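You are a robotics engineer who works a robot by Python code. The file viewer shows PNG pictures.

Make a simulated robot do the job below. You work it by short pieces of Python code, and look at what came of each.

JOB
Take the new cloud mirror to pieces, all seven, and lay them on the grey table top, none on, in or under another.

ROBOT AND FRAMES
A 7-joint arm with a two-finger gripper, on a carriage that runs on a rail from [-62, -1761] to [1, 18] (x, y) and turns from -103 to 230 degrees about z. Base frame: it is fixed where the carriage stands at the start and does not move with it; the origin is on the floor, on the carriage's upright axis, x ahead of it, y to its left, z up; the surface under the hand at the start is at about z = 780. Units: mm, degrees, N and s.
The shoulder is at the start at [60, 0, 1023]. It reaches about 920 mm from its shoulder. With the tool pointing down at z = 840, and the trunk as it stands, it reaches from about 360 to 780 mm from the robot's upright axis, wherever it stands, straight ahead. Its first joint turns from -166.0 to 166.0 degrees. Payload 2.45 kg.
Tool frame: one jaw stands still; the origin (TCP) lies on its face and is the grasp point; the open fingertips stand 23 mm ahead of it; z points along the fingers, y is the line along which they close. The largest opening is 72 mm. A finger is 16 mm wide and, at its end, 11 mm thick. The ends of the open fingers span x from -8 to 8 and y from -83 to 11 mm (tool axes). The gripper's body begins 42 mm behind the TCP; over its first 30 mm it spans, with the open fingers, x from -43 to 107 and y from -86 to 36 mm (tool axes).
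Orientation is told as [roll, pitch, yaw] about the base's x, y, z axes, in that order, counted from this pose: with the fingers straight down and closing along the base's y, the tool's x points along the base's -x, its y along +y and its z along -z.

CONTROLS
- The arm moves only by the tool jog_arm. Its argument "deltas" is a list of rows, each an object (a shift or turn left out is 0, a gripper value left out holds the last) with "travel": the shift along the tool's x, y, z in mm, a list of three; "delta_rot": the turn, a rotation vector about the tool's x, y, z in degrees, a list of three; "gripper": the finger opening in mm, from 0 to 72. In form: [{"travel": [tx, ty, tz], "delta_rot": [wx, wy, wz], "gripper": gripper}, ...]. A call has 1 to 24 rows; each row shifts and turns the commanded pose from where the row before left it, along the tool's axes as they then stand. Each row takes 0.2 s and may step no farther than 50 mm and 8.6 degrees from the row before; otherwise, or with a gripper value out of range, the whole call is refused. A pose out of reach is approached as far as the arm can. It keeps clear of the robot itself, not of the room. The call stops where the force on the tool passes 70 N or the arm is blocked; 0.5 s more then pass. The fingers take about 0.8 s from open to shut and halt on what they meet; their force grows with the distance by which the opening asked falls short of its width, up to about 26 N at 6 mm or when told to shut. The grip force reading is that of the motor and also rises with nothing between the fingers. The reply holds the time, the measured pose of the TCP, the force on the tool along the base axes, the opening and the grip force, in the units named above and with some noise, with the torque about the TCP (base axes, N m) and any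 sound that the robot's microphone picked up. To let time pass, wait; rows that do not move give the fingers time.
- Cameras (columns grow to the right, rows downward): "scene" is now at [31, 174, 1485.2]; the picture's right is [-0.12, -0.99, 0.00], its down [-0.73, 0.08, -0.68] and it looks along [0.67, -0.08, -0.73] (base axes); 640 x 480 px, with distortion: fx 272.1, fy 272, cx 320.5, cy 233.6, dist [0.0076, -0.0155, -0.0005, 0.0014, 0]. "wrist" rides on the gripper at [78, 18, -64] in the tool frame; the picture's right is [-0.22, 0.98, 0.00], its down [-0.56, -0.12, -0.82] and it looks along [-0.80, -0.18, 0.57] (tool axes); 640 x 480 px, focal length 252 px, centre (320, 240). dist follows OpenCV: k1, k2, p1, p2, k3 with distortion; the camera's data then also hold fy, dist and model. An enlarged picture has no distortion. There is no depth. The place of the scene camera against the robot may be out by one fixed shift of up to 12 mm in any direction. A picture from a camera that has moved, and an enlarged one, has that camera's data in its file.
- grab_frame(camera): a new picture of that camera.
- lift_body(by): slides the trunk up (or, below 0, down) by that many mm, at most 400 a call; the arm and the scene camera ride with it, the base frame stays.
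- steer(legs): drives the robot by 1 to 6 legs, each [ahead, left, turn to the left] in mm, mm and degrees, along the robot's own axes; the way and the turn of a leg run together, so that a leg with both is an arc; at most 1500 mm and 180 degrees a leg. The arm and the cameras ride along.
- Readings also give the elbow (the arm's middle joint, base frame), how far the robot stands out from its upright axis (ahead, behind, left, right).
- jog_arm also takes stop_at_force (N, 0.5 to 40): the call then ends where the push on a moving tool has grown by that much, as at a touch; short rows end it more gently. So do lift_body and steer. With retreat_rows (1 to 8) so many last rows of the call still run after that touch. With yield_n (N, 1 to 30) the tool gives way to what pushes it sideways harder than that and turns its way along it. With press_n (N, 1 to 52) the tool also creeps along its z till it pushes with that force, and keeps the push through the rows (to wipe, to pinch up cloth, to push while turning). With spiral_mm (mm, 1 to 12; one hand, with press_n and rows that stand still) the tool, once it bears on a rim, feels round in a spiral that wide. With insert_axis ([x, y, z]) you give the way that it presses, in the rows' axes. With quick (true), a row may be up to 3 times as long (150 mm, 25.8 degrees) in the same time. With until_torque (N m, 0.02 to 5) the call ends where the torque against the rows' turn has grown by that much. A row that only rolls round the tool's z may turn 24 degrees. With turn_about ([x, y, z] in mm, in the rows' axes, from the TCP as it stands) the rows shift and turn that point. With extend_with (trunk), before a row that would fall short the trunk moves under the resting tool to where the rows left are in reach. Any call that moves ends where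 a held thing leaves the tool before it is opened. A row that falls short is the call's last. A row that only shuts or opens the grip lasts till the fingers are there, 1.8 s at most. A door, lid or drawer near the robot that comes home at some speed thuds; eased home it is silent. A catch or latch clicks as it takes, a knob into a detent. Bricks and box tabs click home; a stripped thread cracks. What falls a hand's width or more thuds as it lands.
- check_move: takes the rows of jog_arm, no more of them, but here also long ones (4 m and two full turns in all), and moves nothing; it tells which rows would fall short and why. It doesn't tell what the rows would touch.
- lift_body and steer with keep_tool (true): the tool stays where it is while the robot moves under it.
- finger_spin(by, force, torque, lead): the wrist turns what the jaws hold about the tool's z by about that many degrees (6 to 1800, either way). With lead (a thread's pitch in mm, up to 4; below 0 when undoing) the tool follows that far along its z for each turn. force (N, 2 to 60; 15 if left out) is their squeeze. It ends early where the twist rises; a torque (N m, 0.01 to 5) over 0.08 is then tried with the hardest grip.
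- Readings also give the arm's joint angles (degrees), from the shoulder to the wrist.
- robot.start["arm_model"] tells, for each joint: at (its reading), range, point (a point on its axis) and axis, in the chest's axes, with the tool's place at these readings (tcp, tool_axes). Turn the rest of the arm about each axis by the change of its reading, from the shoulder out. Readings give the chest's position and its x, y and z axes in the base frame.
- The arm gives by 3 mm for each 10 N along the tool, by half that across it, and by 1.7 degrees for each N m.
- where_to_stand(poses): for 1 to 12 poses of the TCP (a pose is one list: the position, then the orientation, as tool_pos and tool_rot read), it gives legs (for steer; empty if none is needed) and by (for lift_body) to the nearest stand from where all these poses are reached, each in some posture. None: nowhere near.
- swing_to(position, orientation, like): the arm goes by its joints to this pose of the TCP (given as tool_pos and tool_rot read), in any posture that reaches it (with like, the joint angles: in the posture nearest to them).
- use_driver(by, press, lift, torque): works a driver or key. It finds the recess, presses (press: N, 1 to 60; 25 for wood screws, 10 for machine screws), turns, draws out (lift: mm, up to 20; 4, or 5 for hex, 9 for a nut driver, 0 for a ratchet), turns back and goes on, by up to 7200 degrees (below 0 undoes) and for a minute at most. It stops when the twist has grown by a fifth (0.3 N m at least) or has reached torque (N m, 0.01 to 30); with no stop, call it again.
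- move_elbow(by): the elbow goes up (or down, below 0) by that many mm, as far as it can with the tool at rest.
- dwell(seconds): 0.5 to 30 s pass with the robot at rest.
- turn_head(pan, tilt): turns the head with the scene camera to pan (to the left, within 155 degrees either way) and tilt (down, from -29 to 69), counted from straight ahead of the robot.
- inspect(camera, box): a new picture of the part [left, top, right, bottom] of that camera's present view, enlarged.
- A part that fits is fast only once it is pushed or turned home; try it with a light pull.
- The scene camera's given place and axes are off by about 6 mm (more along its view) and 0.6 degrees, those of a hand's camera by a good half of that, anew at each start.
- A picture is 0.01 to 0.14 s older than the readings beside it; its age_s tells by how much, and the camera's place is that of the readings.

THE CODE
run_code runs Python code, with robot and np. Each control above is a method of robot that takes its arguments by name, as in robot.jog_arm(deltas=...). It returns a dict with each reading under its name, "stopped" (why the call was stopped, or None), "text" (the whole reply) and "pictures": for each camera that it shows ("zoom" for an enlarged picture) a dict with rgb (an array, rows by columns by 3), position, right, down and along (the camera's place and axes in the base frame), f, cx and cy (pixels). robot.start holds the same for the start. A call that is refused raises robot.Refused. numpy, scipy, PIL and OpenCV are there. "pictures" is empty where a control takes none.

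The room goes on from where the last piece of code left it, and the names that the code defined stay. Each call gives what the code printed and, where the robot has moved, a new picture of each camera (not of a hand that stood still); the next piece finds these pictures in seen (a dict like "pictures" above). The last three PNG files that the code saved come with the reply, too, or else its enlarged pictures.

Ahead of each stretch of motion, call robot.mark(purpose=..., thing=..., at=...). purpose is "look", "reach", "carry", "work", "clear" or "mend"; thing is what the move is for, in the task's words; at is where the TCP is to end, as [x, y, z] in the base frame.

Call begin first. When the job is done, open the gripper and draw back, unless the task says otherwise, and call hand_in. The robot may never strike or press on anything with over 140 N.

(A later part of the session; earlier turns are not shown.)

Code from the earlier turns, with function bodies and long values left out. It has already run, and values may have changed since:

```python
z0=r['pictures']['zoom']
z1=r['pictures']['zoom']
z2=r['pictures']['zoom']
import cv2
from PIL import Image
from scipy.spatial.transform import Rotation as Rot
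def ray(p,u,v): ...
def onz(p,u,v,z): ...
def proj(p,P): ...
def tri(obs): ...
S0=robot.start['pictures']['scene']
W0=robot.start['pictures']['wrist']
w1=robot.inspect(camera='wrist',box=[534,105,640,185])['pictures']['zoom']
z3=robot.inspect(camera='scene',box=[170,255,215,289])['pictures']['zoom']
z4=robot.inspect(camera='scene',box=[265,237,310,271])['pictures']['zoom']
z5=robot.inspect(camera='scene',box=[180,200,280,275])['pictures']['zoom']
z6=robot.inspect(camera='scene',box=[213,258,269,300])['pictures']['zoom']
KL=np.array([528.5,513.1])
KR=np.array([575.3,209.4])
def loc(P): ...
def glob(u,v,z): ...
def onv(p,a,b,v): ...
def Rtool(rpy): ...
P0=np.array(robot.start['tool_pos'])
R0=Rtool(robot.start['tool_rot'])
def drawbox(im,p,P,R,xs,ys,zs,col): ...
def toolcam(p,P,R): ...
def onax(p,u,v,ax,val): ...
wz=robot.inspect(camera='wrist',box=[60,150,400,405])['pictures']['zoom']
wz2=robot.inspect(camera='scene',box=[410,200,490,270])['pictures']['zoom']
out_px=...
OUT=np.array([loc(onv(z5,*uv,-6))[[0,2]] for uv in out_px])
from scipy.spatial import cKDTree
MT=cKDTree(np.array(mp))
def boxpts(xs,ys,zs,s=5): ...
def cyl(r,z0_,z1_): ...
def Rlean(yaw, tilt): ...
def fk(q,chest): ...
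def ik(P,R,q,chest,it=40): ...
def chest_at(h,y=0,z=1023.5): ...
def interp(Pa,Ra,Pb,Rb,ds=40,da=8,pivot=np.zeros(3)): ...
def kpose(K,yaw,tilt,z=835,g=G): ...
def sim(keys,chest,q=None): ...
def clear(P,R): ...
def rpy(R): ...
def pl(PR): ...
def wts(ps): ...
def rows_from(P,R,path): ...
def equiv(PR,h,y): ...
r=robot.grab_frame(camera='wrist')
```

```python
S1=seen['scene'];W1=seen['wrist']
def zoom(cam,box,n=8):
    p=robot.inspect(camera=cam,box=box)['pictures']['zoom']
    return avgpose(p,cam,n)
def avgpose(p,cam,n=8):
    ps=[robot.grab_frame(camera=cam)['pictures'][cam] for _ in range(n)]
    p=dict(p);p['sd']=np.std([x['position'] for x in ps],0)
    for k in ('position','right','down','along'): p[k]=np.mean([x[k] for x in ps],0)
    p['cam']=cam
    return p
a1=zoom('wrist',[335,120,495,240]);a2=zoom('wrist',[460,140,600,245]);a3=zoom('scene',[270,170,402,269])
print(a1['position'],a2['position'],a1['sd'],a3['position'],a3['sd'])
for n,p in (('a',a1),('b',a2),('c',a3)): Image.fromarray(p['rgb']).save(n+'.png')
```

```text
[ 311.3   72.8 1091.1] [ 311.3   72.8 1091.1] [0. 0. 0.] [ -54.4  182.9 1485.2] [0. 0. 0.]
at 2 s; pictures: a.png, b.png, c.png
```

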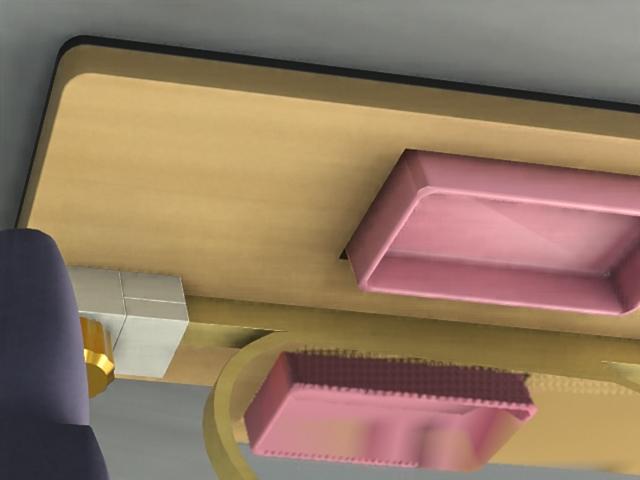

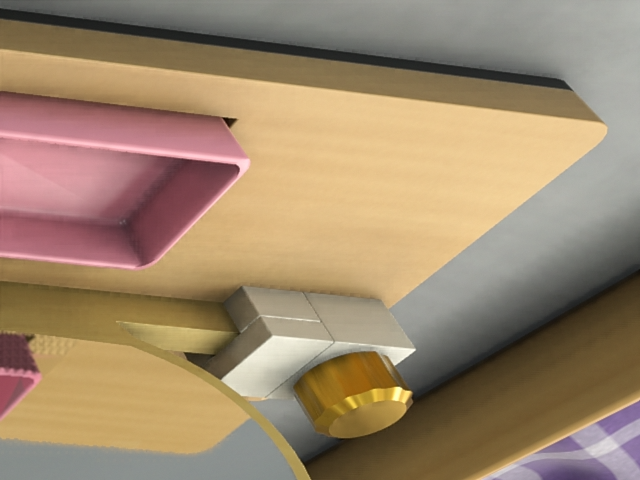

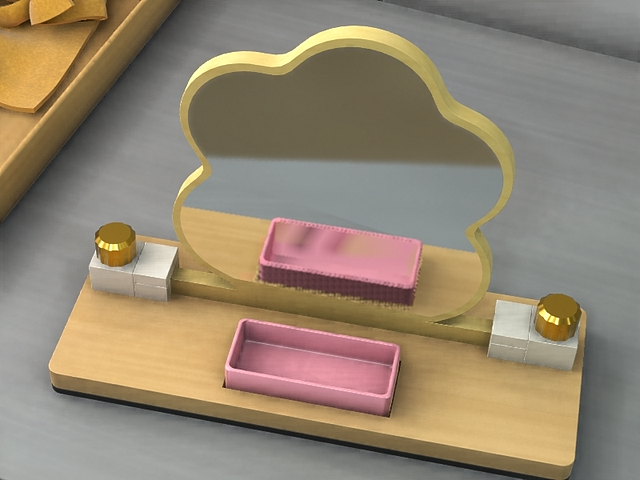

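```python
from scipy.optimize import least_squares
for p in (z0,z1,z2,z3,z4,z5,z6,wz2,S0,S1): p['cam']='scene'
for p in (w1,wz,W0,W1): p['cam']='wrist'
OBS={
'Rfrt':[(z4,428,246),(w1,341,277),(a3,577,343)],'Rfrb':[(z4,434,309),(w1,273,210),(a3,572,369)],
'Rst':[(z4,283,275),(w1,541,229),(a1,126,315),(a3,528,336)],'Rsb':[(z4,294,339),(w1,465,160),(a1,120,271),(a3,525,362)],
'Rflb':[(z4,189,361),(w1,615,121),(a1,181,277),(a3,488,357)],'Rflt':[(z4,176,297),(a1,189,321),(a3,491,331)],
'Rblt':[(z4,154,188),(a1,162,378),(a3,495,300)],'Rknob':[(z4,336,146),(w1,465,381),(a3,559,306)],
'Lot':[(z3,143,333),(a2,415,349),(a3,89,264)],'Lob':[(z3,189,397),(a2,381,300),(a3,94,290)],
'Lst':[(z3,306,300),(a2,333,341),(a3,133,271)],'Lsb':[(z3,344,363),(a2,305,292),(a3,135,296)],
'Lit':[(z3,426,277),(a2,268,335),(a3,165,275)],'Lib':[(z3,461,338),(a2,243,286),(a3,167,300)],
'Lknob':[(z3,191,198),(a2,368,420),(a3,114,232)],
'PFL':[(z6,112,408),(a2,238,119),(a3,223,387)],'PFR':[(z6,563,305),(a1,405,149),(a3,391,417)],'PBR':[(z6,541,149),(a1,339,259),(a3,401,360)]}
P00=np.array([380.4,-111.8,1027.6]);R00=Rtool([-0.05,0.03,0.05])
FIX=[(P00+R00@np.array(t),p,u,v) for t,p,u,v in [((8,0,23),wz2,160,382),((8,-72,23),wz2,381,359),((-8,-72,23),wz2,359,327),((8,-72,23),wz,208,107),((-8,-72,23),wz,246,144),((8,0,23),wz,496,56)]]
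CAL=dict(scene=np.zeros(6),wrist=np.zeros(6))
def corr(p,cal=None):
    c=(cal or CAL)[p['cam']];M=np.array([p['right'],p['down'],p['along']]).T
    q=dict(p);q['position']=p['position']+M@c[:3];M2=M@Rot.from_rotvec(c[3:],degrees=True).as_matrix()
    q['right'],q['down'],q['along']=M2.T;return q
def bundle():
    names=list(OBS);X0=np.array([tri(OBS[n])[0] for n in names])
    def res(x):
        cal=dict(scene=x[:6],wrist=x[6:12]);X=x[12:].reshape(-1,3);o=[];cache={}
        def cc(p):
            if id(p) not in cache: cache[id(p)]=corr(p,cal)
            return cache[id(p)]
        for n,P in zip(names,X):
            for p,u,v in OBS[n]:
                s=np.linalg.norm(P-p['position'])/p['f']
                o+=list((proj(cc(p),P)-[u,v])/np.hypot(1.0,0.15/s))
        for P,p,u,v in FIX:
            s=np.linalg.norm(P-p['position'])/p['f'];o+=list((proj(cc(p),P)-[u,v])*s/0.8)
        o+=list(x[:3]/7)+list(x[3:6]/0.5)+list(x[6:9]/3)+list(x[9:12]/0.35)
        return np.array(o)
    s=least_squares(res,np.r_[np.zeros(12),X0.ravel()])
    sd=np.sqrt(np.diag(np.linalg.inv(s.jac.T@s.jac)))
    CAL['scene']=s.x[:6];CAL['wrist']=s.x[6:12]
    print('rms',np.sqrt(np.mean(s.fun**2)).round(2),{k:v.round(2).tolist() for k,v in CAL.items()},s.fun[-24:-12])
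    XX=dict(zip(names,s.x[12:].reshape(-1,3)))
    for n,d in zip(names,sd[12:].reshape(-1,3)): print(n,XX[n],d)
    return XX
XX=bundle()
```

```text
rms 1.17 {'scene': [6.14, -0.09, 2.14, 0.01, 0.25, 0.81], 'wrist': [-1.37, -7.15, 4.99, -1.27, 0.33, 0.18]} [ 2.   1.5 -2.3  1.3 -2.6 -1.1 -0.9  0.2  0.1  0.3 -2.9  1.1]
Rfrt [558.6 182.1 828.4] [2.9 0.8 2.5]
Rfrb [559.2 182.2 805.1] [2.9 0.8 2.7]
Rst [555.1 213.9 827.7] [2.9 0.8 2.6]
Rsb [554.8 213.7 805. ] [3.  0.8 2.7]
Rflb [551.7 237.4 804.6] [3.  0.9 2.7]
Rflt [553.4 237.9 825.7] [3.1 0.9 2.7]
Rblt [584. 242. 827.] [3.3 0.9 2.8]
Rknob [571.6 199.7 849.2] [3.  0.8 2.5]
Lot [513.4 515.5 828.1] [3.4 2.  3. ]
Lob [512.9 514.7 804.9] [3.5 2.  3.1]
Lst [518.  484.1 827.5] [3.3 1.8 2.9]
Lsb [517.1 483.8 805.2] [3.4 1.8 3.1]
Lit [522.3 461.3 825.7] [3.3 1.7 2.9]
Lib [521.2 460.8 804.1] [3.3 1.7 3. ]
Lknob [530.3 501.7 849.4] [3.4 1.9 2.8]
PFL [464.6 396.5 801.2] [2.8 1.4 2.7]
PFR [481.4 285.5 799.4] [2.6 1.  2.6]
PBR [529.5 291.9 801.6] [3.  1.  2.8]
at 2 s; pictures: none, as the robot has not moved
```

```python
FIXall=FIX
FIX=FIXall[:3]
XX=bundle()
for n in OBS: print(n,[(proj(corr(p),XX[n])-[u,v]).round(1).tolist() for p,u,v in OBS[n]])
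WT1=toolcam(W1,np.array([387.8,97.7,1028.3]),Rtool([-0.1,0.1,28.5]));print(WT1['position'],WT1['along']*100,WT1['right']*100)
t=toolcam(corr(wz),P00,R00)
print([onax(t,u,v,1,-72) for u,v in [(208,107),(246,144),(173,345),(98,322)]])
t=toolcam(corr(wz2),P00,R00)
print([onax(t,u,v,1,-72) for u,v in [(381,359),(359,327)]])
```

```text
rms 1.08 {'scene': [10.03, -0.07, 2.15, -0.13, -0.13, 0.58], 'wrist': [4.24, -7.33, -1.56, -1.34, 0.08, -0.09]} [-0.  -0.4  0.1 -0.5  0.  -0.1  2.5  0.8 -1.1  1.1 -1.3 -1.5]
Rfrt [551.5 183.5 833.4] [3.8 0.9 3.6]
Rfrb [552.2 183.6 810.1] [3.8 1.  3.7]
Rst [548.1 215.1 832.3] [3.9 1.  3.6]
Rsb [548.  214.8 809.7] [3.9 1.  3.8]
Rflb [545.  238.4 809.1] [3.9 1.1 3.8]
Rflt [545.6 238.6 831.3] [4.  1.1 3.7]
Rblt [576.1 243.  832.2] [4.2 1.1 3.8]
Rknob [564.4 201.  853.8] [3.9 1.  3.5]
Lot [506.3 514.8 831.4] [4.3 2.7 3.9]
Lob [506.  514.1 808.1] [4.4 2.8 4.1]
Lst [510.7 483.3 831.1] [4.2 2.5 3.9]
Lsb [510.  483.2 808.7] [4.3 2.5 4.1]
Lit [515.  460.6 829.6] [4.2 2.3 3.9]
Lib [514.  460.2 807.9] [4.2 2.3 4. ]
Lknob [523.  501.  852.9] [4.4 2.6 3.8]
PFL [457.4 395.5 806.1] [3.6 1.9 3.8]
PFR [473.8 285.2 805.5] [3.5 1.3 3.7]
PBR [521.9 292.1 807.1] [3.9 1.3 3.9]
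Rfrt [[-0.9, -1.9], [0.1, -0.2], [0.8, 3.9]]
Rfrb [[0.3, -2.7], [-0.1, -1.9], [-0.4, 0.1]]
Rst [[0.1, -1.1], [-0.3, -0.3], [1.4, 0.8], [0.4, 2.6]]
Rsb [[1.0, -2.0], [-0.2, -1.3], [0.8, -0.2], [-1.3, -0.8]]
Rflb [[0.2, -0.9], [-0.1, -1.0], [0.0, -0.3], [0.1, -1.7]]
Rflt [[-0.7, -0.2], [-0.1, 0.4], [1.2, 1.7]]
Rblt [[-0.7, -0.2], [0.6, -1.5], [2.3, -1.5]]
Rknob [[-0.6, 1.3], [-0.1, 0.4], [1.5, -1.0]]
Lot [[0.0, 1.2], [-0.6, 2.2], [-0.2, 1.5]]
Lob [[0.5, -0.0], [0.1, -0.2], [-1.3, -0.9]]
Lst [[-0.1, 0.4], [-0.3, 1.5], [-0.3, 2.1]]
Lsb [[0.1, 0.2], [-0.1, 0.3], [-0.2, 0.1]]
Lit [[-0.6, -1.4], [0.1, 0.2], [0.5, 3.9]]
Lib [[-0.2, -0.6], [0.1, -0.0], [0.1, 1.5]]
Lknob [[-0.3, 1.3], [-0.6, 1.7], [0.7, 0.5]]
PFL [[0.5, 1.0], [-0.2, 1.3], [-0.6, 0.4]]
PFR [[0.9, 0.0], [0.0, 0.4], [-1.6, 0.1]]
PBR [[-0.0, -0.4], [0.2, -0.5], [0.0, -0.1]]
[ 79.2  14.5 -62.7] [-79.9 -18.   57.3] [-22.1  97.5  -0.1]
[array([  6.7, -72. ,  24.9]), array([ -9.7, -72. ,  24.4]), array([ -9.1, -72. , -33.2]), array([ 10.1, -72. , -33.3])]
[array([  8.4, -72. ,  21.4]), array([ -6.3, -72. ,  22.7])]
at 2 s; pictures: none, as the robot has not moved
```

```python
def zoom(cam,box):
    p=dict(robot.inspect(camera=cam,box=[float(b) for b in box])['pictures']['zoom']);p['cam']=cam;return p
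a4=zoom('scene',[358,221,402,254]);a5=zoom('scene',[276,207,320,240]);a6=zoom('scene',[310,226,360,263.5])
for p in (a3,a4,a1,a2,W1): print({k:(v.tolist() if hasattr(v,'tolist') else v) for k,v in p.items() if k!='rgb'})
```

```text
{'position': [-54.39999999999999, 182.90000000000003, 1485.2000000000003], 'right': [0.3709, -0.9287, 0.0], 'down': [-0.6817000000000001, -0.2722, -0.6791], 'along': [0.6306000000000002, 0.2519, -0.7340999999999999], 'f': 1318.8, 'cx': 245.3, 'cy': 308.0, 'age_s': 0.104, 'sd': [7.105427357601002e-15, 2.842170943040401e-14, 2.2737367544323206e-13], 'cam': 'scene'}
{'position': [-54.4, 182.9, 1485.2], 'right': [0.3709, -0.9287, 0.0], 'down': [-0.6817, -0.2722, -0.6791], 'along': [0.6306, 0.2519, -0.7341], 'f': 3780.6, 'cx': -505.7, 'cy': 186.1, 'age_s': 0.104, 'cam': 'scene'}
{'position': [311.3, 72.8, 1091.1000000000001], 'right': [-0.2716, 0.9623999999999999, -0.0011], 'down': [0.5526, 0.1569, 0.8186], 'along': [0.7880000000000001, 0.2217, -0.5743999999999999], 'f': 1008.5, 'cx': -60.0, 'cy': 480.0, 'age_s': 0.072, 'sd': [0.0, 0.0, 2.2737367544323206e-13], 'cam': 'wrist'}
{'position': [311.3, 72.8, 1091.1000000000001], 'right': [-0.2716, 0.9623999999999999, -0.0011], 'down': [0.5526, 0.1569, 0.8186], 'along': [0.7880000000000001, 0.2217, -0.5743999999999999], 'f': 1152.5, 'cx': -640.0, 'cy': 457.1, 'age_s': 0.072, 'sd': [0.0, 0.0, 2.2737367544323206e-13], 'cam': 'wrist'}
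{'position': [311.3, 72.8, 1091.1], 'right': [-0.2716, 0.9624, -0.0011], 'down': [0.5526, 0.1569, 0.8186], 'along': [0.788, 0.2217, -0.5744], 'f': 252.1, 'cx': 320.0, 'cy': 240.0, 'age_s': 0.072, 'cam': 'wrist'}
at 2 s; pictures: 073_zoom.png, 074_zoom.png, 075_zoom.png
```

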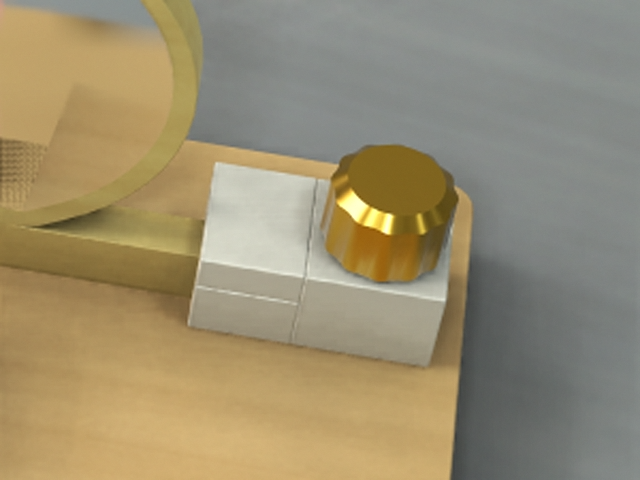

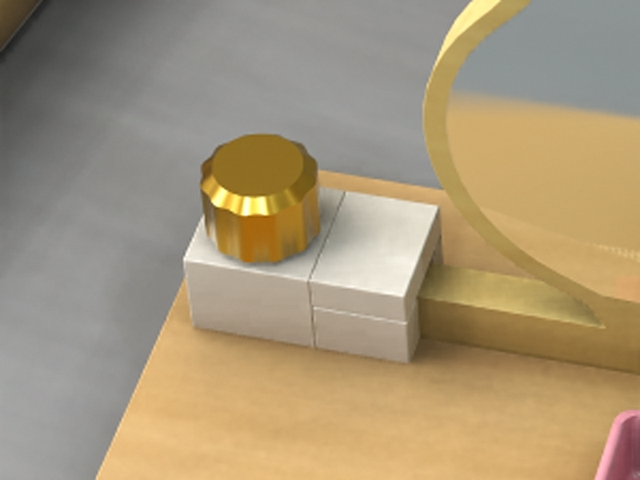

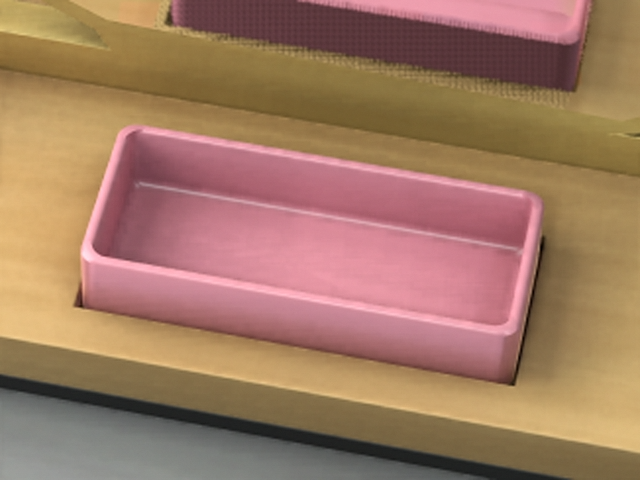

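```python
new={'Rfrt':(a4,446,299),'Rfrb':(a4,430,365),'Rst':(a4,304,277),'Rsb':(a4,292,343),'Rflb':(a4,189,326),'Rflt':(a4,198,261),'Rblt':(a4,215,163),'Rknob':(a4,398,179),
'Lot':(a5,184,261),'Lob':(a5,193,327),'Lst':(a5,309,281),'Lsb':(a5,314,347),'Lit':(a5,404,297),'Lib':(a5,408,362),'Lknob':(a5,258,165),'PFL':(a6,74,305),'PFR':(a6,515,385),'PBR':(a6,545,237)}
for n in OBS: OBS[n]=[o for o in OBS[n] if o[0] is not a3]+[new[n]]
LEVEL=[['Rfrt','Rst','Rflt','Rblt','Lot','Lst','Lit'],['Rfrb','Rsb','Rflb','Lob','Lsb','Lib','PFL','PFR','PBR'],['Rknob','Lknob']]
def bundle(show=True):
    names=list(OBS);X0=np.array([tri(OBS[n])[0] for n in names])
    key=lambda p:(p['cam'],)+tuple(np.round(p['position'],1))
    views=sorted({key(o[0]) for n in names for o in OBS[n]}|{key(f[1]) for f in FIX});nv=len(views)
    def res(x,detail=False):
        cal=dict(scene=x[:6],wrist=x[6:12]);N=x[12:12+6*nv].reshape(-1,6);X=x[12+6*nv:].reshape(-1,3);o=[];cache={}
        def cc(p):
            if id(p) not in cache: cache[id(p)]=corr(p,{p['cam']:cal[p['cam']]+N[views.index(key(p))]})
            return cache[id(p)]
        for n,P in zip(names,X):
            for p,u,v in OBS[n]:
                s=np.linalg.norm(P-p['position'])/p['f']
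                o+=list((proj(cc(p),P)-[u,v])/np.hypot(1.0,0.2/s))
            if detail: print(n,P,[(proj(cc(p),P)-[u,v]).round(1).tolist() for p,u,v in OBS[n]])
        for P,p,u,v in FIX:
            s=np.linalg.norm(P-p['position'])/p['f'];o+=list((proj(cc(p),P)-[u,v])*s/1.2)
            if detail: print('fix',(proj(cc(p),P)-[u,v])*s,end=' ')
        for g in LEVEL:
            zz=np.array([X[names.index(n),2] for n in g]);o+=list((zz-zz.mean())/0.4)
        o+=list((N/[.8,.8,.8,.08,.08,.08]).ravel())
        if detail: print('\n',N.round(2).tolist())
        o+=list(x[:3]/7)+list(x[3:6]/0.5)+list(x[6:9]/3)+list(x[9:12]/0.35)
        return np.array(o)
    s=least_squares(res,np.r_[np.zeros(12+6*nv),X0.ravel()])
    sd=np.sqrt(np.diag(np.linalg.inv(s.jac.T@s.jac)))
    CAL['scene']=s.x[:6];CAL['wrist']=s.x[6:12]
    print('rms',np.sqrt(np.mean(s.fun**2)).round(2),{k:v.round(2).tolist() for k,v in CAL.items()})
    if show: res(s.x,True)
    print('sd knob',sd[12+6*nv:].reshape(-1,3)[names.index('Rknob')])
    return dict(zip(names,s.x[12+6*nv:].reshape(-1,3)))
FIX=FIXall[:5]
XX=bundle()
```

```text
rms 0.55 {'scene': [10.35, 1.19, 7.17, -0.18, 0.03, 0.45], 'wrist': [1.3, -2.56, 1.58, -0.02, 0.01, 0.08]}
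Rfrt [552.7 181.1 829.1] [[-1.3, -0.7], [-0.6, 0.4], [-0.4, 2.2]]
Rfrb [552.7 181.  806.4] [[0.8, -0.5], [-0.3, 0.1], [-1.5, 0.6]]
Rst [548.9 212.6 828.5] [[-0.2, -0.3], [0.0, -0.6], [0.1, 0.5], [0.6, -0.3]]
Rsb [548.2 212.2 806.2] [[1.0, -0.0], [-0.1, -0.3], [-0.4, 0.1], [-1.1, -0.5]]
Rflb [545.1 235.6 806. ] [[0.1, 0.5], [0.3, -0.4], [-1.2, 0.2], [0.0, -1.0]]
Rflt [545.3 236.1 828.5] [[-1.5, 1.6], [0.1, 0.0], [2.1, -1.1]]
Rblt [576.5 240.3 828.7] [[-0.5, 0.8], [-0.2, -0.9], [0.6, -1.2]]
Rknob [565.9 198.4 849.7] [[0.0, 0.5], [0.1, 0.8], [-0.1, 0.5]]
Lot [505.8 510.4 828.8] [[0.5, 1.3], [-0.5, 0.2], [-0.5, -1.1]]
Lob [505.2 509.7 806.1] [[-0.4, -0.3], [0.3, -0.5], [0.6, -0.1]]
Lst [510.3 479.2 828.7] [[-0.1, 0.1], [-0.2, 0.2], [0.0, 0.2]]
Lsb [509.4 479.1 806.4] [[-0.6, 0.2], [-0.7, -0.2], [0.2, 0.3]]
Lit [513.9 456.  828.2] [[0.5, -2.1], [1.6, -0.3], [0.3, 0.7]]
Lib [513.1 455.9 806.2] [[-0.0, -0.8], [0.1, 0.0], [-0.2, 0.8]]
Lknob [523.  497.  849.8] [[0.2, 0.4], [-0.2, -0.0], [-0.3, -0.3]]
PFL [456.3 391.3 806.1] [[-0.2, -0.4], [0.2, 0.6], [0.2, 1.1]]
PFR [472.3 281.6 806. ] [[1.0, -0.5], [0.8, 0.4], [-0.3, 0.1]]
PBR [520.6 288.6 806.1] [[0.5, 0.3], [0.4, -0.0], [-0.0, -0.7]]
fix [2.1 0.2] fix [-0.3  0.5] fix [-0.5 -1.7] fix [ 0.2 -0.9] fix [ 0.6 -0.7] 
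 [[0.24, 0.26, 0.04, -0.02, 0.03, 0.01], [-0.1, -0.25, 0.05, 0.01, -0.03, -0.0], [-0.51, -0.77, 0.63, 0.01, -0.05, -0.01], [0.6, 0.59, -0.52, -0.01, 0.05, 0.02]]
sd knob [4.1 1.9 3.7]
at 2 s; pictures: none, as the robot has not moved
```

```python
ST=dict(P=np.array([387.7,96.8,1027.6]),R=Rtool([-0.05,0.05,28.42]),q=np.array([19.9,7.4,0.6,129.7,-13.2,50.0,-32.3]))
CH=(np.array([1.6,14.6,1023.2]),Rot.from_euler('z',28.38,degrees=True).as_matrix())
LOG=[]
def rep(r):
    print('t',r['time'],'pos',r['tool_pos'],'rot',r['tool_rot'],'F',r['force'],'T',r['torque'],'w',r['grip_width'],'ff',r['finger_force'],'q',np.round(r['joint angles']).tolist(),'stop',r['stopped'])
    known={'stopped','text','time','tool_pos','tool_rot','force','torque','grip_width','finger_force','joint angles','elbow','trunk travel left (down, up)','robot x, y, heading','stands out','chest position','chest axes','head pan, tilt','pictures'}
    ex={k:v for k,v in r.items() if k not in known}
    if ex: print('   ',ex)
def run(path,check=True,**kw):
    for i in range(0,len(path),24):
        seg=path[i:i+24]
        rows=rows_from(ST['P'],ST['R'],seg)
        if check:
            c=robot.check_move(deltas=rows)['text']
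            if 'every row is in reach' not in c: raise RuntimeError(c)
        r=robot.jog_arm(deltas=rows,**kw);rep(r);LOG.append(r)
        ST['q']=np.array(r['joint angles'])
        if r['stopped']:
            ST['P'],ST['R']=np.array(r['tool_pos']),Rtool(r['tool_rot']);return r
        ST['P'],ST['R']=seg[-1][0],seg[-1][1]
        print('    err',np.array(r['tool_pos'])-ST['P'],Rot.from_matrix(Rtool(r['tool_rot'])@ST['R'].T).as_rotvec(degrees=True),'chest z',r['chest position'][2])
    return r
def grip(path,g): return [(p[0],p[1],g) for p in path]
KR=np.array([568,200.]);KL=np.array([524,501.])
P,R=kpose(KR,40,28,839,np.array([0,-22,17+75.]))
print(P)
robot.mark(purpose='reach',thing='right gold knob of the cloud mirror',at=[float(x) for x in kpose(KR,40,28,839)[0]])
r=run(grip(interp(ST['P'],ST['R'],P,R,ds=35),46))
b1=zoom('wrist',[200,30,420,195]);b2=zoom('scene',[335,180,445,262.5])
```

```text
[520.8 189.1 920.2]
t 3.6 pos [520.4, 189.4, 922.0] rot [0.0, -27.7, 40.2] F [-0.2, 0.3, 0.2] T [-0.04, 0.01, -0.02] w 45.8 ff 0.1 q [34.0, 32.0, 24.0, 124.0, 15.0, 2.0, -44.0] stop None
    {"joints allow a turn about the tool's z of": [290.0, -220.0]}
    err [-0.4  0.3  1.8] [-0.2  0.2  0.2] chest z 1023.0
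at 4 s; pictures: scene, wrist, 078_zoom.png, 079_zoom.png
```

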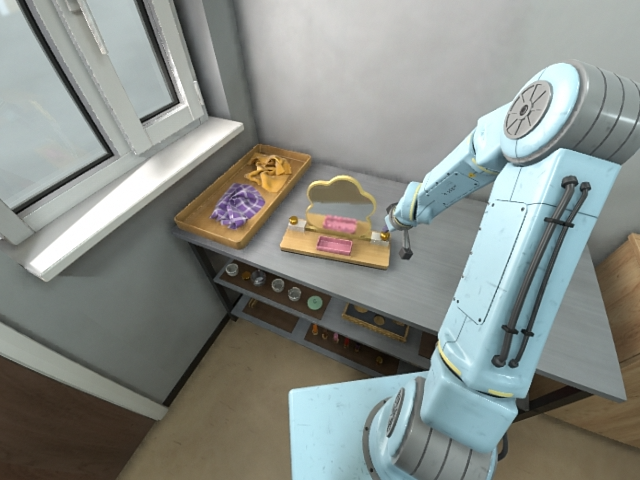

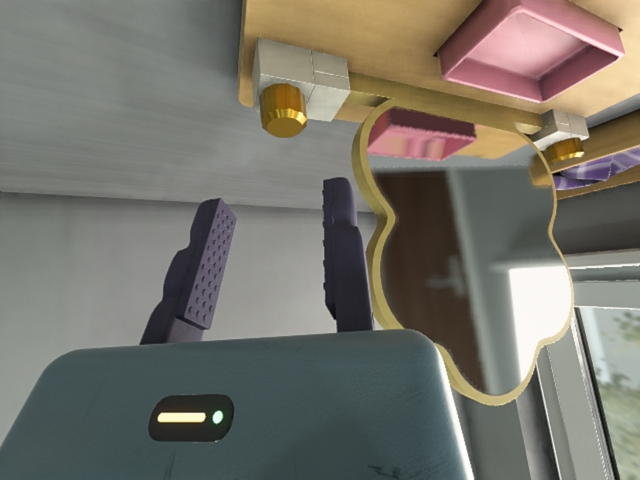

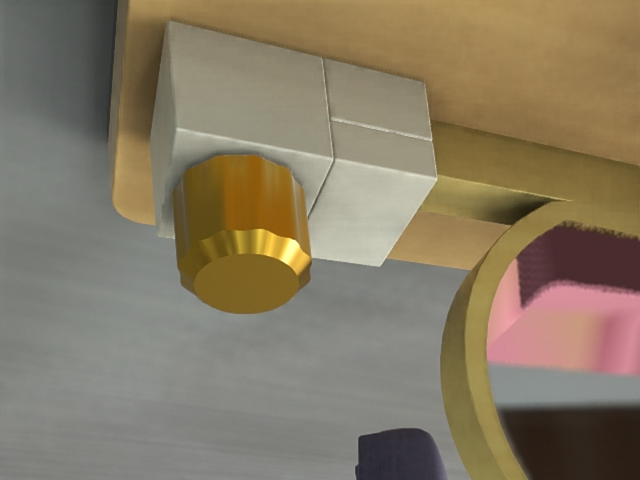

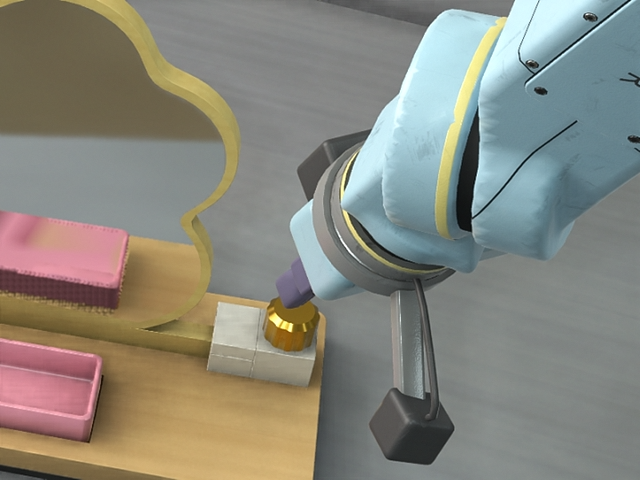

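```python
W2=dict(seen['wrist'],cam='wrist')
b3=zoom('wrist',[515,95,605,162.5]);b4=zoom('scene',[378,192,426,228]);b5=zoom('wrist',[420,0,640,165])
for n,uv in dict(Rfrt=(176,128),Rfrb=(169,19),Rst=(333,157),Rsb=(323,58),Rflb=(425,83),Rflt=(437,177),Rblt=(381,265),Rknob=(246,283)).items(): OBS[n].append((b1,*uv))
XX=bundle()
```

```text
rms 0.56 {'scene': [10.63, 1.1, 6.33, -0.26, -0.05, 0.33], 'wrist': [1.36, -2.15, 0.8, 0.13, 0.14, -0.01]}
Rfrt [550.8 181.7 829.7] [[-1.2, -1.1], [-0.4, 0.9], [-0.1, 1.9], [0.5, -0.9]]
Rfrb [550.6 181.6 807. ] [[0.7, -0.1], [-0.1, -0.1], [-1.7, 0.9], [-0.8, 0.7]]
Rst [546.9 213.2 829.1] [[0.0, -0.3], [-0.1, -0.6], [-0.0, 0.3], [0.8, -0.2], [0.6, 0.4]]
Rsb [546.2 212.8 806.9] [[0.9, -0.2], [-0.1, -0.1], [-0.5, 0.1], [-1.1, -0.6], [0.2, -0.3]]
Rflb [543.  236.2 806.7] [[-0.1, 0.4], [0.6, -0.3], [-1.2, 0.3], [-0.1, -1.2], [-0.6, -0.5]]
Rflt [543.2 236.6 829.2] [[-1.5, 1.4], [0.1, 0.1], [2.2, -1.2], [0.2, -0.2]]
Rblt [574.1 240.9 829.5] [[-0.8, 0.9], [0.3, -0.8], [0.4, -1.3], [-1.0, -0.5]]
Rknob [564.  199.1 850. ] [[0.2, 0.8], [-0.3, 0.4], [-0.0, 0.9], [0.7, 1.3]]
Lot [503.  510.5 829.4] [[0.6, 1.3], [-0.4, 0.2], [-0.5, -1.2]]
Lob [502.4 509.8 806.8] [[-0.4, -0.3], [0.2, -0.5], [0.6, -0.1]]
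Lst [507.5 479.4 829.3] [[-0.1, 0.1], [-0.1, 0.2], [0.1, 0.2]]
Lsb [506.7 479.3 807. ] [[-0.6, 0.3], [-0.7, -0.1], [0.1, 0.3]]
Lit [511.2 456.2 828.8] [[0.5, -2.1], [1.7, -0.2], [0.3, 0.7]]
Lib [510.4 456.1 806.8] [[-0.0, -0.7], [0.1, 0.1], [-0.2, 0.8]]
Lknob [520.3 497.2 850.3] [[0.2, 0.4], [-0.3, -0.1], [-0.4, -0.3]]
PFL [453.9 391.5 806.8] [[-0.3, -0.4], [0.1, 0.5], [0.2, 1.1]]
PFR [470.2 282.  806.7] [[0.9, -0.5], [0.8, 0.2], [-0.4, 0.1]]
PBR [518.3 289.  806.7] [[0.5, 0.3], [0.4, -0.1], [-0.0, -0.7]]
fix [2.1 0. ] fix [-0.3  0.5] fix [-0.4 -1.7] fix [ 0.3 -1. ] fix [ 0.5 -0.9] 
 [[0.18, 0.3, -0.02, -0.02, 0.01, 0.02], [-0.04, -0.28, 0.1, 0.01, -0.01, -0.02], [-0.52, -0.78, 0.75, 0.01, -0.06, 0.0], [0.87, 0.6, -0.65, -0.02, 0.08, 0.03], [-0.26, 0.04, -0.05, 0.01, -0.01, -0.03]]
sd knob [2.1 1.3 1.8]
at 4 s; pictures: 081_zoom.png, 082_zoom.png, 083_zoom.png
```

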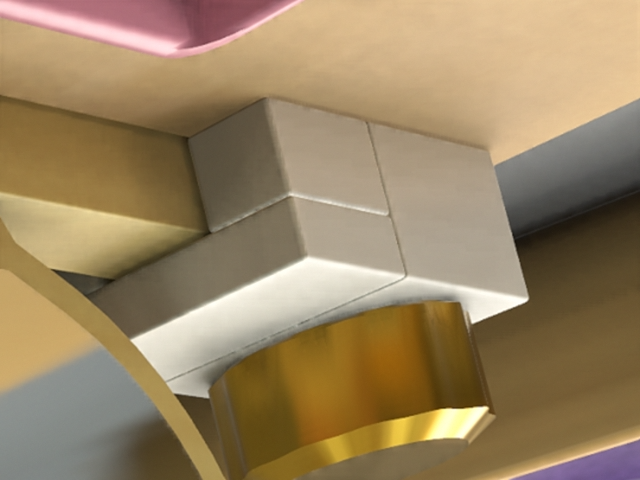

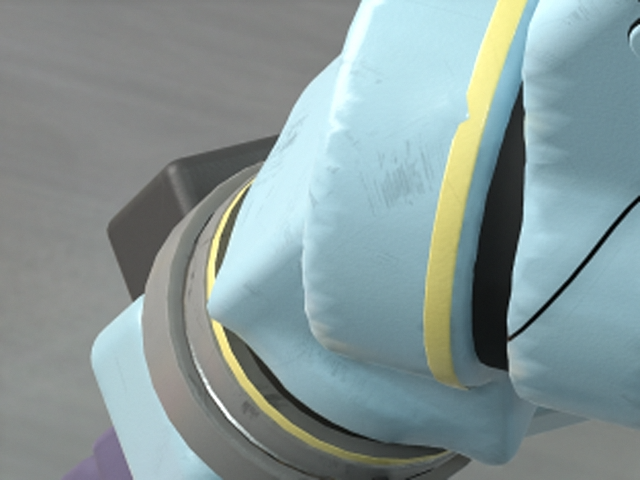

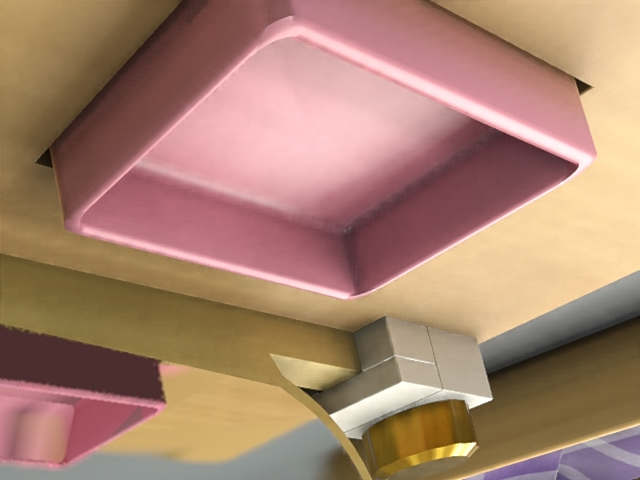

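```python
for n,uv in dict(Lot=(528,300),Lob=(488,149),Lst=(406,276),Lsb=(368,121),Lit=(307,257),Lib=(269,97)).items(): OBS[n].append((b3,*uv))
OBS['PFL'].append((b5,594,87));OBS['PBR'].append((b5,35,162))
XX=bundle(False)
for n in ('Rknob','Lknob','Rfrt','Rfrb','Lot'): print(n,XX[n])
KR=XX['Rknob'][:2].copy();KL=XX['Lknob'][:2].copy()
C=np.r_[(KL+KR)/2,0];U=np.r_[(KL-KR)/np.linalg.norm(KL-KR),0];V=np.array([U[1],-U[0],0]);ANG=np.degrees(np.arctan2(V[1],V[0]));print(C,ANG)
for n in XX: print(n,loc(XX[n]),end='; ')
P2=np.array([520.6,189.3,921.3]);R2=Rtool([0,-27.8,40.1])
ta=toolcam(corr(b4),P2,R2);tb=toolcam(corr(wz2),P00,R00)
print('\nbox',tri([(ta,107,229),(tb,121,122)]),tri([(ta,173,163),(tb,150,36)]))
print('body corner',tri([(ta,91,352),(tb,110,182)]),onax(ta,91,352,2,-42))
print(toolcam(W2,P2,R2)['position'])
def mirror_model():
    global MT,OUT
    OUT=np.array([loc(onv(corr(z5),*uv,-6))[[0,2]] for uv in out_px]);OUT[OUT[:,0]<-80,0]-=2.5
    mp=[]
    for u in np.arange(-112,112,2.):
        for z in np.arange(800,1052,2.):
            if cv2.pointPolygonTest(OUT.astype(np.float32),(u,z),True)>-1: mp+= [glob(u,-6,z),glob(u,6,z)]
    MT=cKDTree(np.array(mp))
mirror_model();print(OUT.T)
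im=W2['rgb'].copy()
for u,z in OUT: cv2.circle(im,tuple(int(round(t)) for t in proj(corr(W2),glob(u,-6,z))),2,(255,0,0),-1)
Image.fromarray(im).save('a.png')
cb=corr(b1);print('knob dia',np.linalg.norm(onz(cb,178,264,847)-onz(cb,312,259,847)))
print('table',onv(corr(a1),300,68,-91),onv(corr(a6),100,408,-91),loc(onz(corr(a6),100,353,806.8)))
```

```text
rms 0.6 {'scene': [11.22, 1.07, 6.25, -0.23, -0.09, 0.38], 'wrist': [1.17, -2.12, 1.12, 0.11, 0.14, 0.02]}
sd knob [1.8 1.2 1.7]
Rknob [564.5 199.1 849.9]
Lknob [521.2 497.6 850.2]
Rfrt [551.3 181.7 829.7]
Rfrb [551.3 181.7 806.7]
Lot [503.7 510.8 829.5]
[542.8 348.3   0. ] 8.269582994016968
Rfrt [-166.1  -15.6  829.7]; Rfrb [-166.1  -15.6  806.7]; Rst [-134.4  -14.9  829.1]; Rsb [-134.6  -15.5  806.6]; Rflb [-110.9  -15.3  806.4]; Rflt [-110.7  -15.3  829.3]; Rblt [-110.8   15.9  829.6]; Rknob [-150.8    0.   849.9]; Lot [166.4 -15.3 829.5]; Lob [166.1 -15.5 806.1]; Lst [134.9 -15.5 829.5]; Lsb [135.3 -15.5 806.3]; Lit [111.2 -15.6 829.5]; Lib [111.6 -15.6 806.4]; Lknob [150.8   0.  850.2]; PFL [ 55.6 -81.  806.4]; PFR [-55.1 -80.7 806.3]; PBR [-55.2 -31.7 806.1]; 
box (array([-44.1,  13.8, -43.6]), [0.7408568670963822, 0.7408568670963949]) (array([-44.2,  14.4, -79.3]), [0.6040825576207896, 0.6040825576207806])
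body corner (array([-20.2,  26.1, -42.7]), [0.6985242565380169, 0.6985242565380274]) [-20.4  26.5 -42. ]
[ 78.3  18.2 -65.9]
[[  65.    91.3  105.2  107.   101.8   83.3   94.2   97.8   94.6   81.1
    59.8   32.6   16.    -2.6  -22.7  -44.2  -62.1  -85.7 -100.9 -107.5
   -99.8  -86.8  -98.8 -102.4  -93.5  -72.6]
 [ 821.3  836.7  860.8  883.2  898.9  926.2  948.7  968.1  984.7 1003.4
  1012.8 1012.  1031.4 1039.5 1039.7 1028.3  998.   989.7  971.3  945.4
   922.4  908.6  885.9  859.9  833.   820.8]]
knob dia 27.590978124076685
table [466.2 243.  782.7] [446.  382.1 780.9] [ 46.4 -93.7 806.8]
at 4 s; pictures: a.png
```

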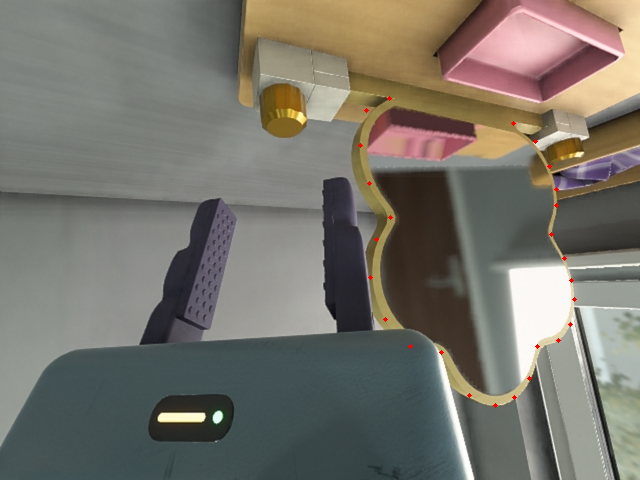

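```python
HAND=dict(body=boxpts((-22,22),(-86,30),(-42,-75)),dark=boxpts((-45,-20),(-66,16),(-42,-82)),fl=cyl(38,-66,-115),wr=cyl(55,-125,-230),cam=boxpts((62,107),(-4,40),(-45,-95)))
ZG=841.5
def kp(K,yaw,tilt,z=None,gy=14.,back=0): return kpose(K,yaw,tilt,ZG if z is None else z,np.array([0,-gy,17.+back]))
for t in (28,32): print(t,[(a,round(clear(*kp(KR,a,t,gy=19))),round(clear(*kp(KR,a,t)))) for a in (20,30,40,50,150,160,170,180)])
for t in (15,17): print(t,[(a,round(clear(*kp(KL,a,t,gy=19))),round(clear(*kp(KL,a,t)))) for a in (-150,-140,-130,-120,-100,-60,-50,-40,-30,-20)])
path=grip(interp(ST['P'],ST['R'],*kp(KR,38,28,gy=19.5),ds=16),39)
print([round(clear(p[0],p[1])) for p in path])
assert min(clear(p[0],p[1]) for p in path)>12
robot.mark(purpose='reach',thing='right gold knob of the cloud mirror',at=[float(x) for x in path[-1][0]])
r=run(path)
c1=zoom('wrist',[200,130,400,280]);c2=zoom('scene',[358,208,418,253])
```

```text
28 [(20, 10, 14), (30, 13, 17), (40, 16, 20), (50, 20, 22), (150, 17, 17), (160, 10, 9), (170, 4, 1), (180, 1, 1)]
32 [(20, 13, 18), (30, 16, 20), (40, 20, 23), (50, 24, 26), (150, 21, 21), (160, 14, 14), (170, 7, 6), (180, 3, 1)]
15 [(-150, 8, 9), (-140, 9, 13), (-130, 10, 13), (-120, 11, 13), (-100, 19, 19), (-60, 18, 18), (-50, 14, 14), (-40, 9, 9), (-30, 2, 2), (-20, 3, 2)]
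17 [(-150, 10, 10), (-140, 11, 15), (-130, 11, 15), (-120, 13, 15), (-100, 22, 22), (-60, 21, 21), (-50, 17, 17), (-40, 11, 11), (-30, 5, 5), (-20, 4, 1)]
[34, 25, 18, 16, 15]
t 4.9 pos [547.8, 208.7, 859.2] rot [0.1, -28.0, 38.1] F [-0.3, 0.3, -0.1] T [-0.04, -0.01, -0.04] w 38.6 ff 0.0 q [29.0, 42.0, 20.0, 119.0, 17.0, -6.0, -41.0] stop None
    {"joints allow a turn about the tool's z of": [270.0, -350.0]}
    err [ 1.6 -0.8  2.7] [0.1 0.1 0.1] chest z 1023.0
at 5 s; pictures: scene, wrist, 086_zoom.png, 087_zoom.png
```

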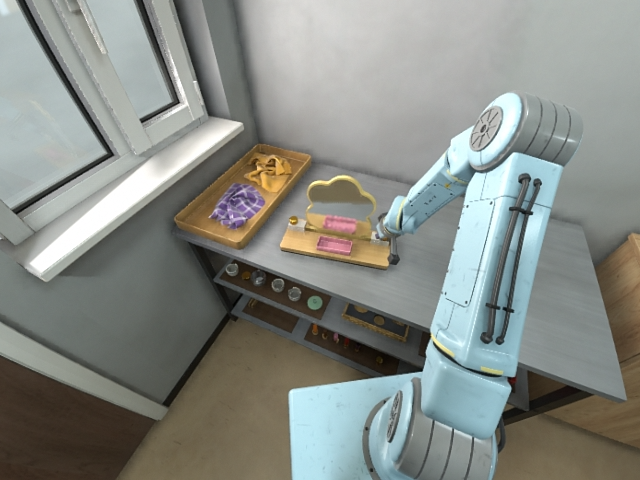

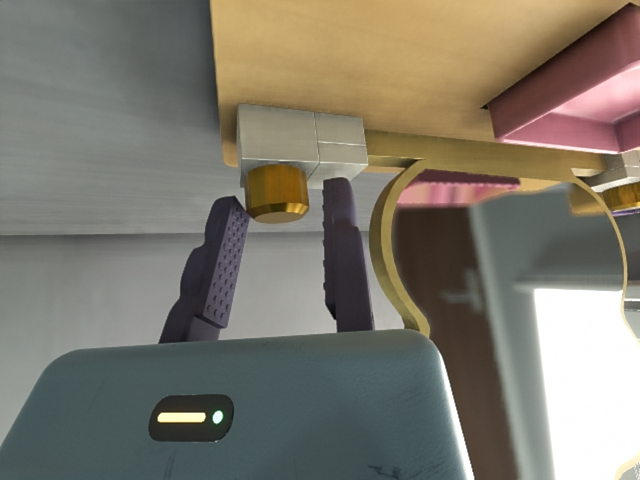

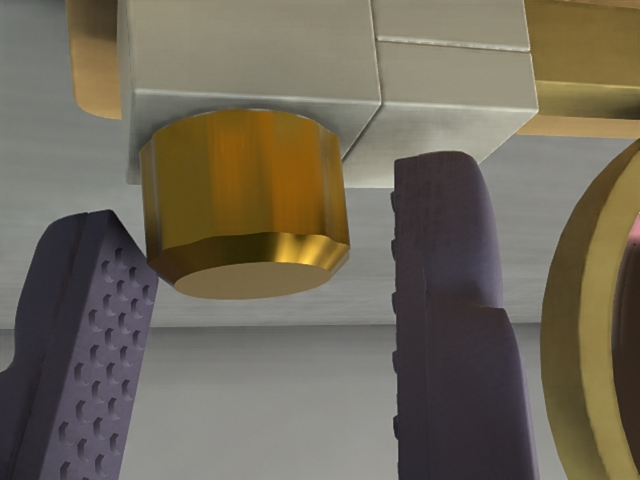

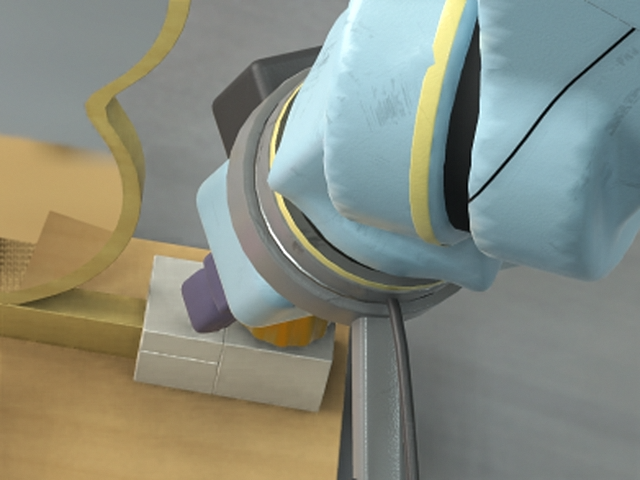

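```python
W3=dict(seen['wrist'],cam='wrist')
TC=[toolcam(W0,P0,R0),WT1,toolcam(W2,np.array([520.4,189.4,922.0]),Rtool([0,-27.7,40.2])),toolcam(W3,np.array(r['tool_pos']),Rtool(r['tool_rot']))]
print([t['position'] for t in TC])
CT={k:np.mean([t[k] for t in TC],0) for k in ('position','right','down','along')};print(CT['position'])
print('tool from camera',W3['position']-Rtool(r['tool_rot'])@CT['position'],'cmd',ST['P'],'fk',fk(ST['q'],CH)[0])
print(r['pictures'].keys())
for n,uv in dict(Rfrt=(134,91),Rst=(382,102),Rflt=(538,110),Rknob=(253,281)).items(): OBS[n].append((c1,*uv))
XX=bundle(False)
for n in ('Rknob','Lknob','Rfrt','Rfrb','Lot'): print(n,XX[n])
def locate(p,R,pts):
    # TCP position that makes the known points fall on the given pixels
    def f(P):
        q=dict(p);q['position']=P+R@CT['position']
        for k in ('right','down','along'): q[k]=R@CT[k]
        q=corr(q)
        return np.concatenate([proj(q,X)-uv for X,uv in pts])
    s=least_squares(f,ST['P']);return s.x,s.fun
Pv,e=locate(c1,Rtool(r['tool_rot']),[(XX[n],OBS[n][-1][1:]) for n in ('Rfrt','Rst','Rflt','Rknob')]);print(Pv,e)
print('knob axis at 841.5 in tool',Rtool(r['tool_rot']).T@(np.r_[XX['Rknob'][:2],841.5]-Pv))
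t=corr(dict(c1,**CT))
print('pads',onax(t,110,210,1,-38.8),onax(t,160,275,1,-38.8),onax(t,110,210,0,8),onax(t,395,160,0,8),onax(t,397,470,0,8))
```

```text
[array([ 80.7,  17.7, -65.7]), array([ 79.2,  14.5, -62.7]), array([ 78.6,  18.2, -65.1]), array([ 79.5,  18.1, -63.5])]
[ 79.5  17.1 -64.3]
tool from camera [547.5 209.7 858.6] cmd [546.2 209.5 856.5] fk [547.8 209.  858.1]
dict_keys([])
rms 0.59 {'scene': [11.04, 1.17, 5.75, -0.23, -0.1, 0.36], 'wrist': [1.12, -2.13, 1.31, 0.12, 0.15, 0.01]}
sd knob [1.6 1.  1.4]
Rknob [565.  199.5 849.3]
Lknob [521.4 498.3 849.6]
Rfrt [551.7 182.  829.2]
Rfrb [551.7 182.  806.1]
Lot [503.9 511.5 829. ]
[547.5 209.4 858.8] [ 0.4  0.1 -0.9 -0.5 -0.  -0.5  0.5  1. ]
knob axis at 841.5 in tool [  1.4 -18.7  18.9]
pads [  5.8 -38.8  22.7] [-10.4 -38.8  23.8] [  8.  -37.1  20.2] [ 8.   4.  20.4] [  8.    3.8 -25. ]
at 5 s; pictures: none, as the robot has not moved
```

```python
def shifted(p,w):
    q=dict(p,**CT);q['position']=CT['position']+np.array([0,w,0]);return q
print('A',tri([(shifted(wz,72.0),208,107),(shifted(c1,38.8),110,210)]))
print('B',tri([(shifted(wz,72.0),246,144),(shifted(c1,38.8),160,275)]))
t=dict(c1,**CT)
for x in (6,8,10): print(x,onax(t,395,160,0,x),onax(t,397,470,0,x),onax(t,392,305,0,x))
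c3=zoom('wrist',[160,170,380,335])
```

```text
A (array([ 8.1,  0.3, 17.3]), [0.060320059182973944, 0.06032005918297874])
B (array([-5.8,  1.6, 16.2]), [0.3630408923900112, 0.36304089239000925])
6 [ 6.   2.2 20. ] [  6.    2.  -26.6] [ 6.   1.6 -5. ]
8 [ 8.   2.6 17.7] [  8.    2.4 -27.7] [ 8.   2.  -6.6]
10 [10.   3.  15.4] [ 10.    2.8 -28.7] [10.   2.5 -8.2]
at 5 s; pictures: 089_zoom.png
```

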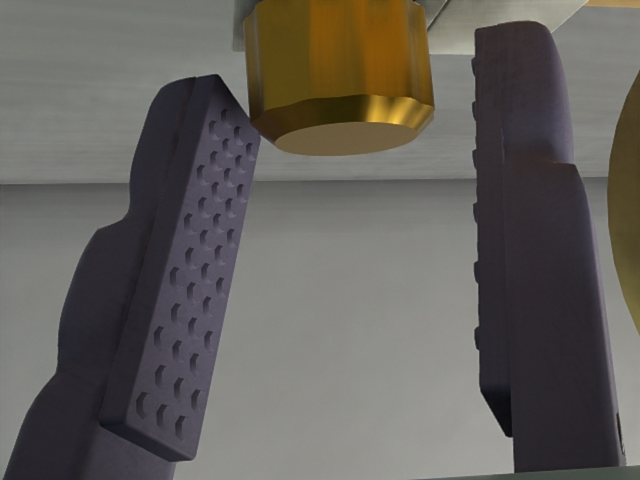

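```python
wzT=dict(wz,**CT);c1T=dict(c1,**CT)
FIX=FIXall[:3]+[(np.array(t,float),p,u,v) for t,p,u,v in [((7.2,-72.7,22),wzT,208,107),((-7.2,-72.7,22),wzT,246,144),((7.2,-39.5,22),c1T,110,210),((-7.2,-39.5,22),c1T,160,275),((7.2,.7,22),c1T,395,160),((7.2,.7,22),c1T,395,160),((7.2,.7,22),c1T,395,160)]]
XX=bundle(False)
for n in ('Rknob','Lknob','Rfrt','Rfrb','Lot'): print(n,XX[n])
Rm=Rtool(r['tool_rot'])
Pv,e=locate(c1,Rm,[(XX[n],OBS[n][-1][1:]) for n in ('Rfrt','Rst','Rflt','Rknob')]);print(Pv,e)
print('knob axis 8.5 under top in tool',Rm.T@(XX['Rknob']-[0,0,8.5]-Pv))
t=corr(c1T)
print('pads',onax(t,110,210,0,7.2),onax(t,160,275,0,-7.2),onax(t,395,160,0,7.2),onax(t,397,470,0,7.2))
print('clamp top above lowest tip corner',(Pv+Rm@[8,0,23])[2]-XX['Rfrt'][2])
```

```text
rms 0.58 {'scene': [11.94, 2.29, 7.5, -0.11, -0.05, 0.39], 'wrist': [-0.86, -2.03, 2.23, 0.11, 0.12, 0.02]}
sd knob [1.4 1.  1.2]
Rknob [566.6 198.  848.9]
Lknob [523.1 496.6 849.2]
Rfrt [553.3 180.5 828.8]
Rfrb [553.4 180.5 805.6]
Lot [505.7 509.8 828.6]
[547.3 209.3 858.7] [ 0.4  0.  -0.8 -0.5 -0.1 -0.6  0.5  1.1]
knob axis 8.5 under top in tool [  1.3 -20.9  19.9]
pads [  7.2 -39.6  21.1] [ -7.2 -38.7  20.9] [ 7.2  1.8 21.3] [  7.2   1.5 -24.4]
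clamp top above lowest tip corner 5.835586458615012
at 5 s; pictures: none, as the robot has not moved
```

```python
KR=XX['Rknob'][:2].copy();KL=XX['Lknob'][:2].copy()
C=np.r_[(KL+KR)/2,0];U=np.r_[(KL-KR)/np.linalg.norm(KL-KR),0];V=np.array([U[1],-U[0],0]);ANG=np.degrees(np.arctan2(V[1],V[0]));mirror_model()
ZG=840.5
ST['P']=np.array([547.5,209.3,858.7]);ST['R']=Rtool([0.05,-28,38.1])
robot.mark(purpose='work',thing='right gold knob of the cloud mirror (unscrew)',at=[float(x) for x in kp(KR,155,28)[0]])
a=kp(KR,38,28)
r=run([(*a,33),(*a,18)])
def fused(r):
    w=robot.grab_frame(camera='wrist')['pictures']['wrist']
    return (np.array(r['tool_pos'])+w['position']-Rtool(r['tool_rot'])@CT['position'])/2
print('fused-cmd',fused(r)-ST['P'],'fk-cmd',fk(ST['q'],CH)[0]-ST['P'])
d1=zoom('wrist',[200,100,400,250])
r=run([kp(KR,y,28) for y in (42,48,54,60)],until_torque=0.6)
print('fused-cmd',fused(r)-ST['P'],'fk-cmd',fk(ST['q'],CH)[0]-ST['P'])
d2=zoom('wrist',[200,100,400,250])
```

```text
t 5.5 pos [553.5, 203.1, 855.0] rot [-0.1, -28.2, 38.0] F [4.0, -2.5, 1.7] T [0.05, 0.01, 0.03] w 26.6 ff 23.8 q [30.0, 43.0, 21.0, 119.0, 16.0, -6.0, -41.0] stop None
    {"joints allow a turn about the tool's z of": [280.0, -350.0]}
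    err [ 1.8 -1.  -0.5] [ 0.1 -0.2 -0. ] chest z 1023.0
fused-cmd [ 1.9 -0.9 -1.2] fk-cmd [ 0.9 -1.2 -1.7]
t 6.7 pos [551.6, 196.4, 854.4] rot [-0.4, -28.2, 59.7] F [5.2, -2.8, 3.3] T [0.1, 0.07, -0.09] w 26.6 ff 23.9 q [41.0, 47.0, 31.0, 115.0, -0.0, 5.0, -56.0] stop None
    {"joints allow a turn about the tool's z of": [310.0, -180.0]}
    err [ 1.1 -1.7 -1.1] [-0.  -0.4 -0.5] chest z 1023.0
fused-cmd [ 1.2 -1.6 -1.3] fk-cmd [ 1.7 -2.  -1.5]
at 7 s; pictures: scene, wrist, 093_zoom.png, 097_zoom.png
```

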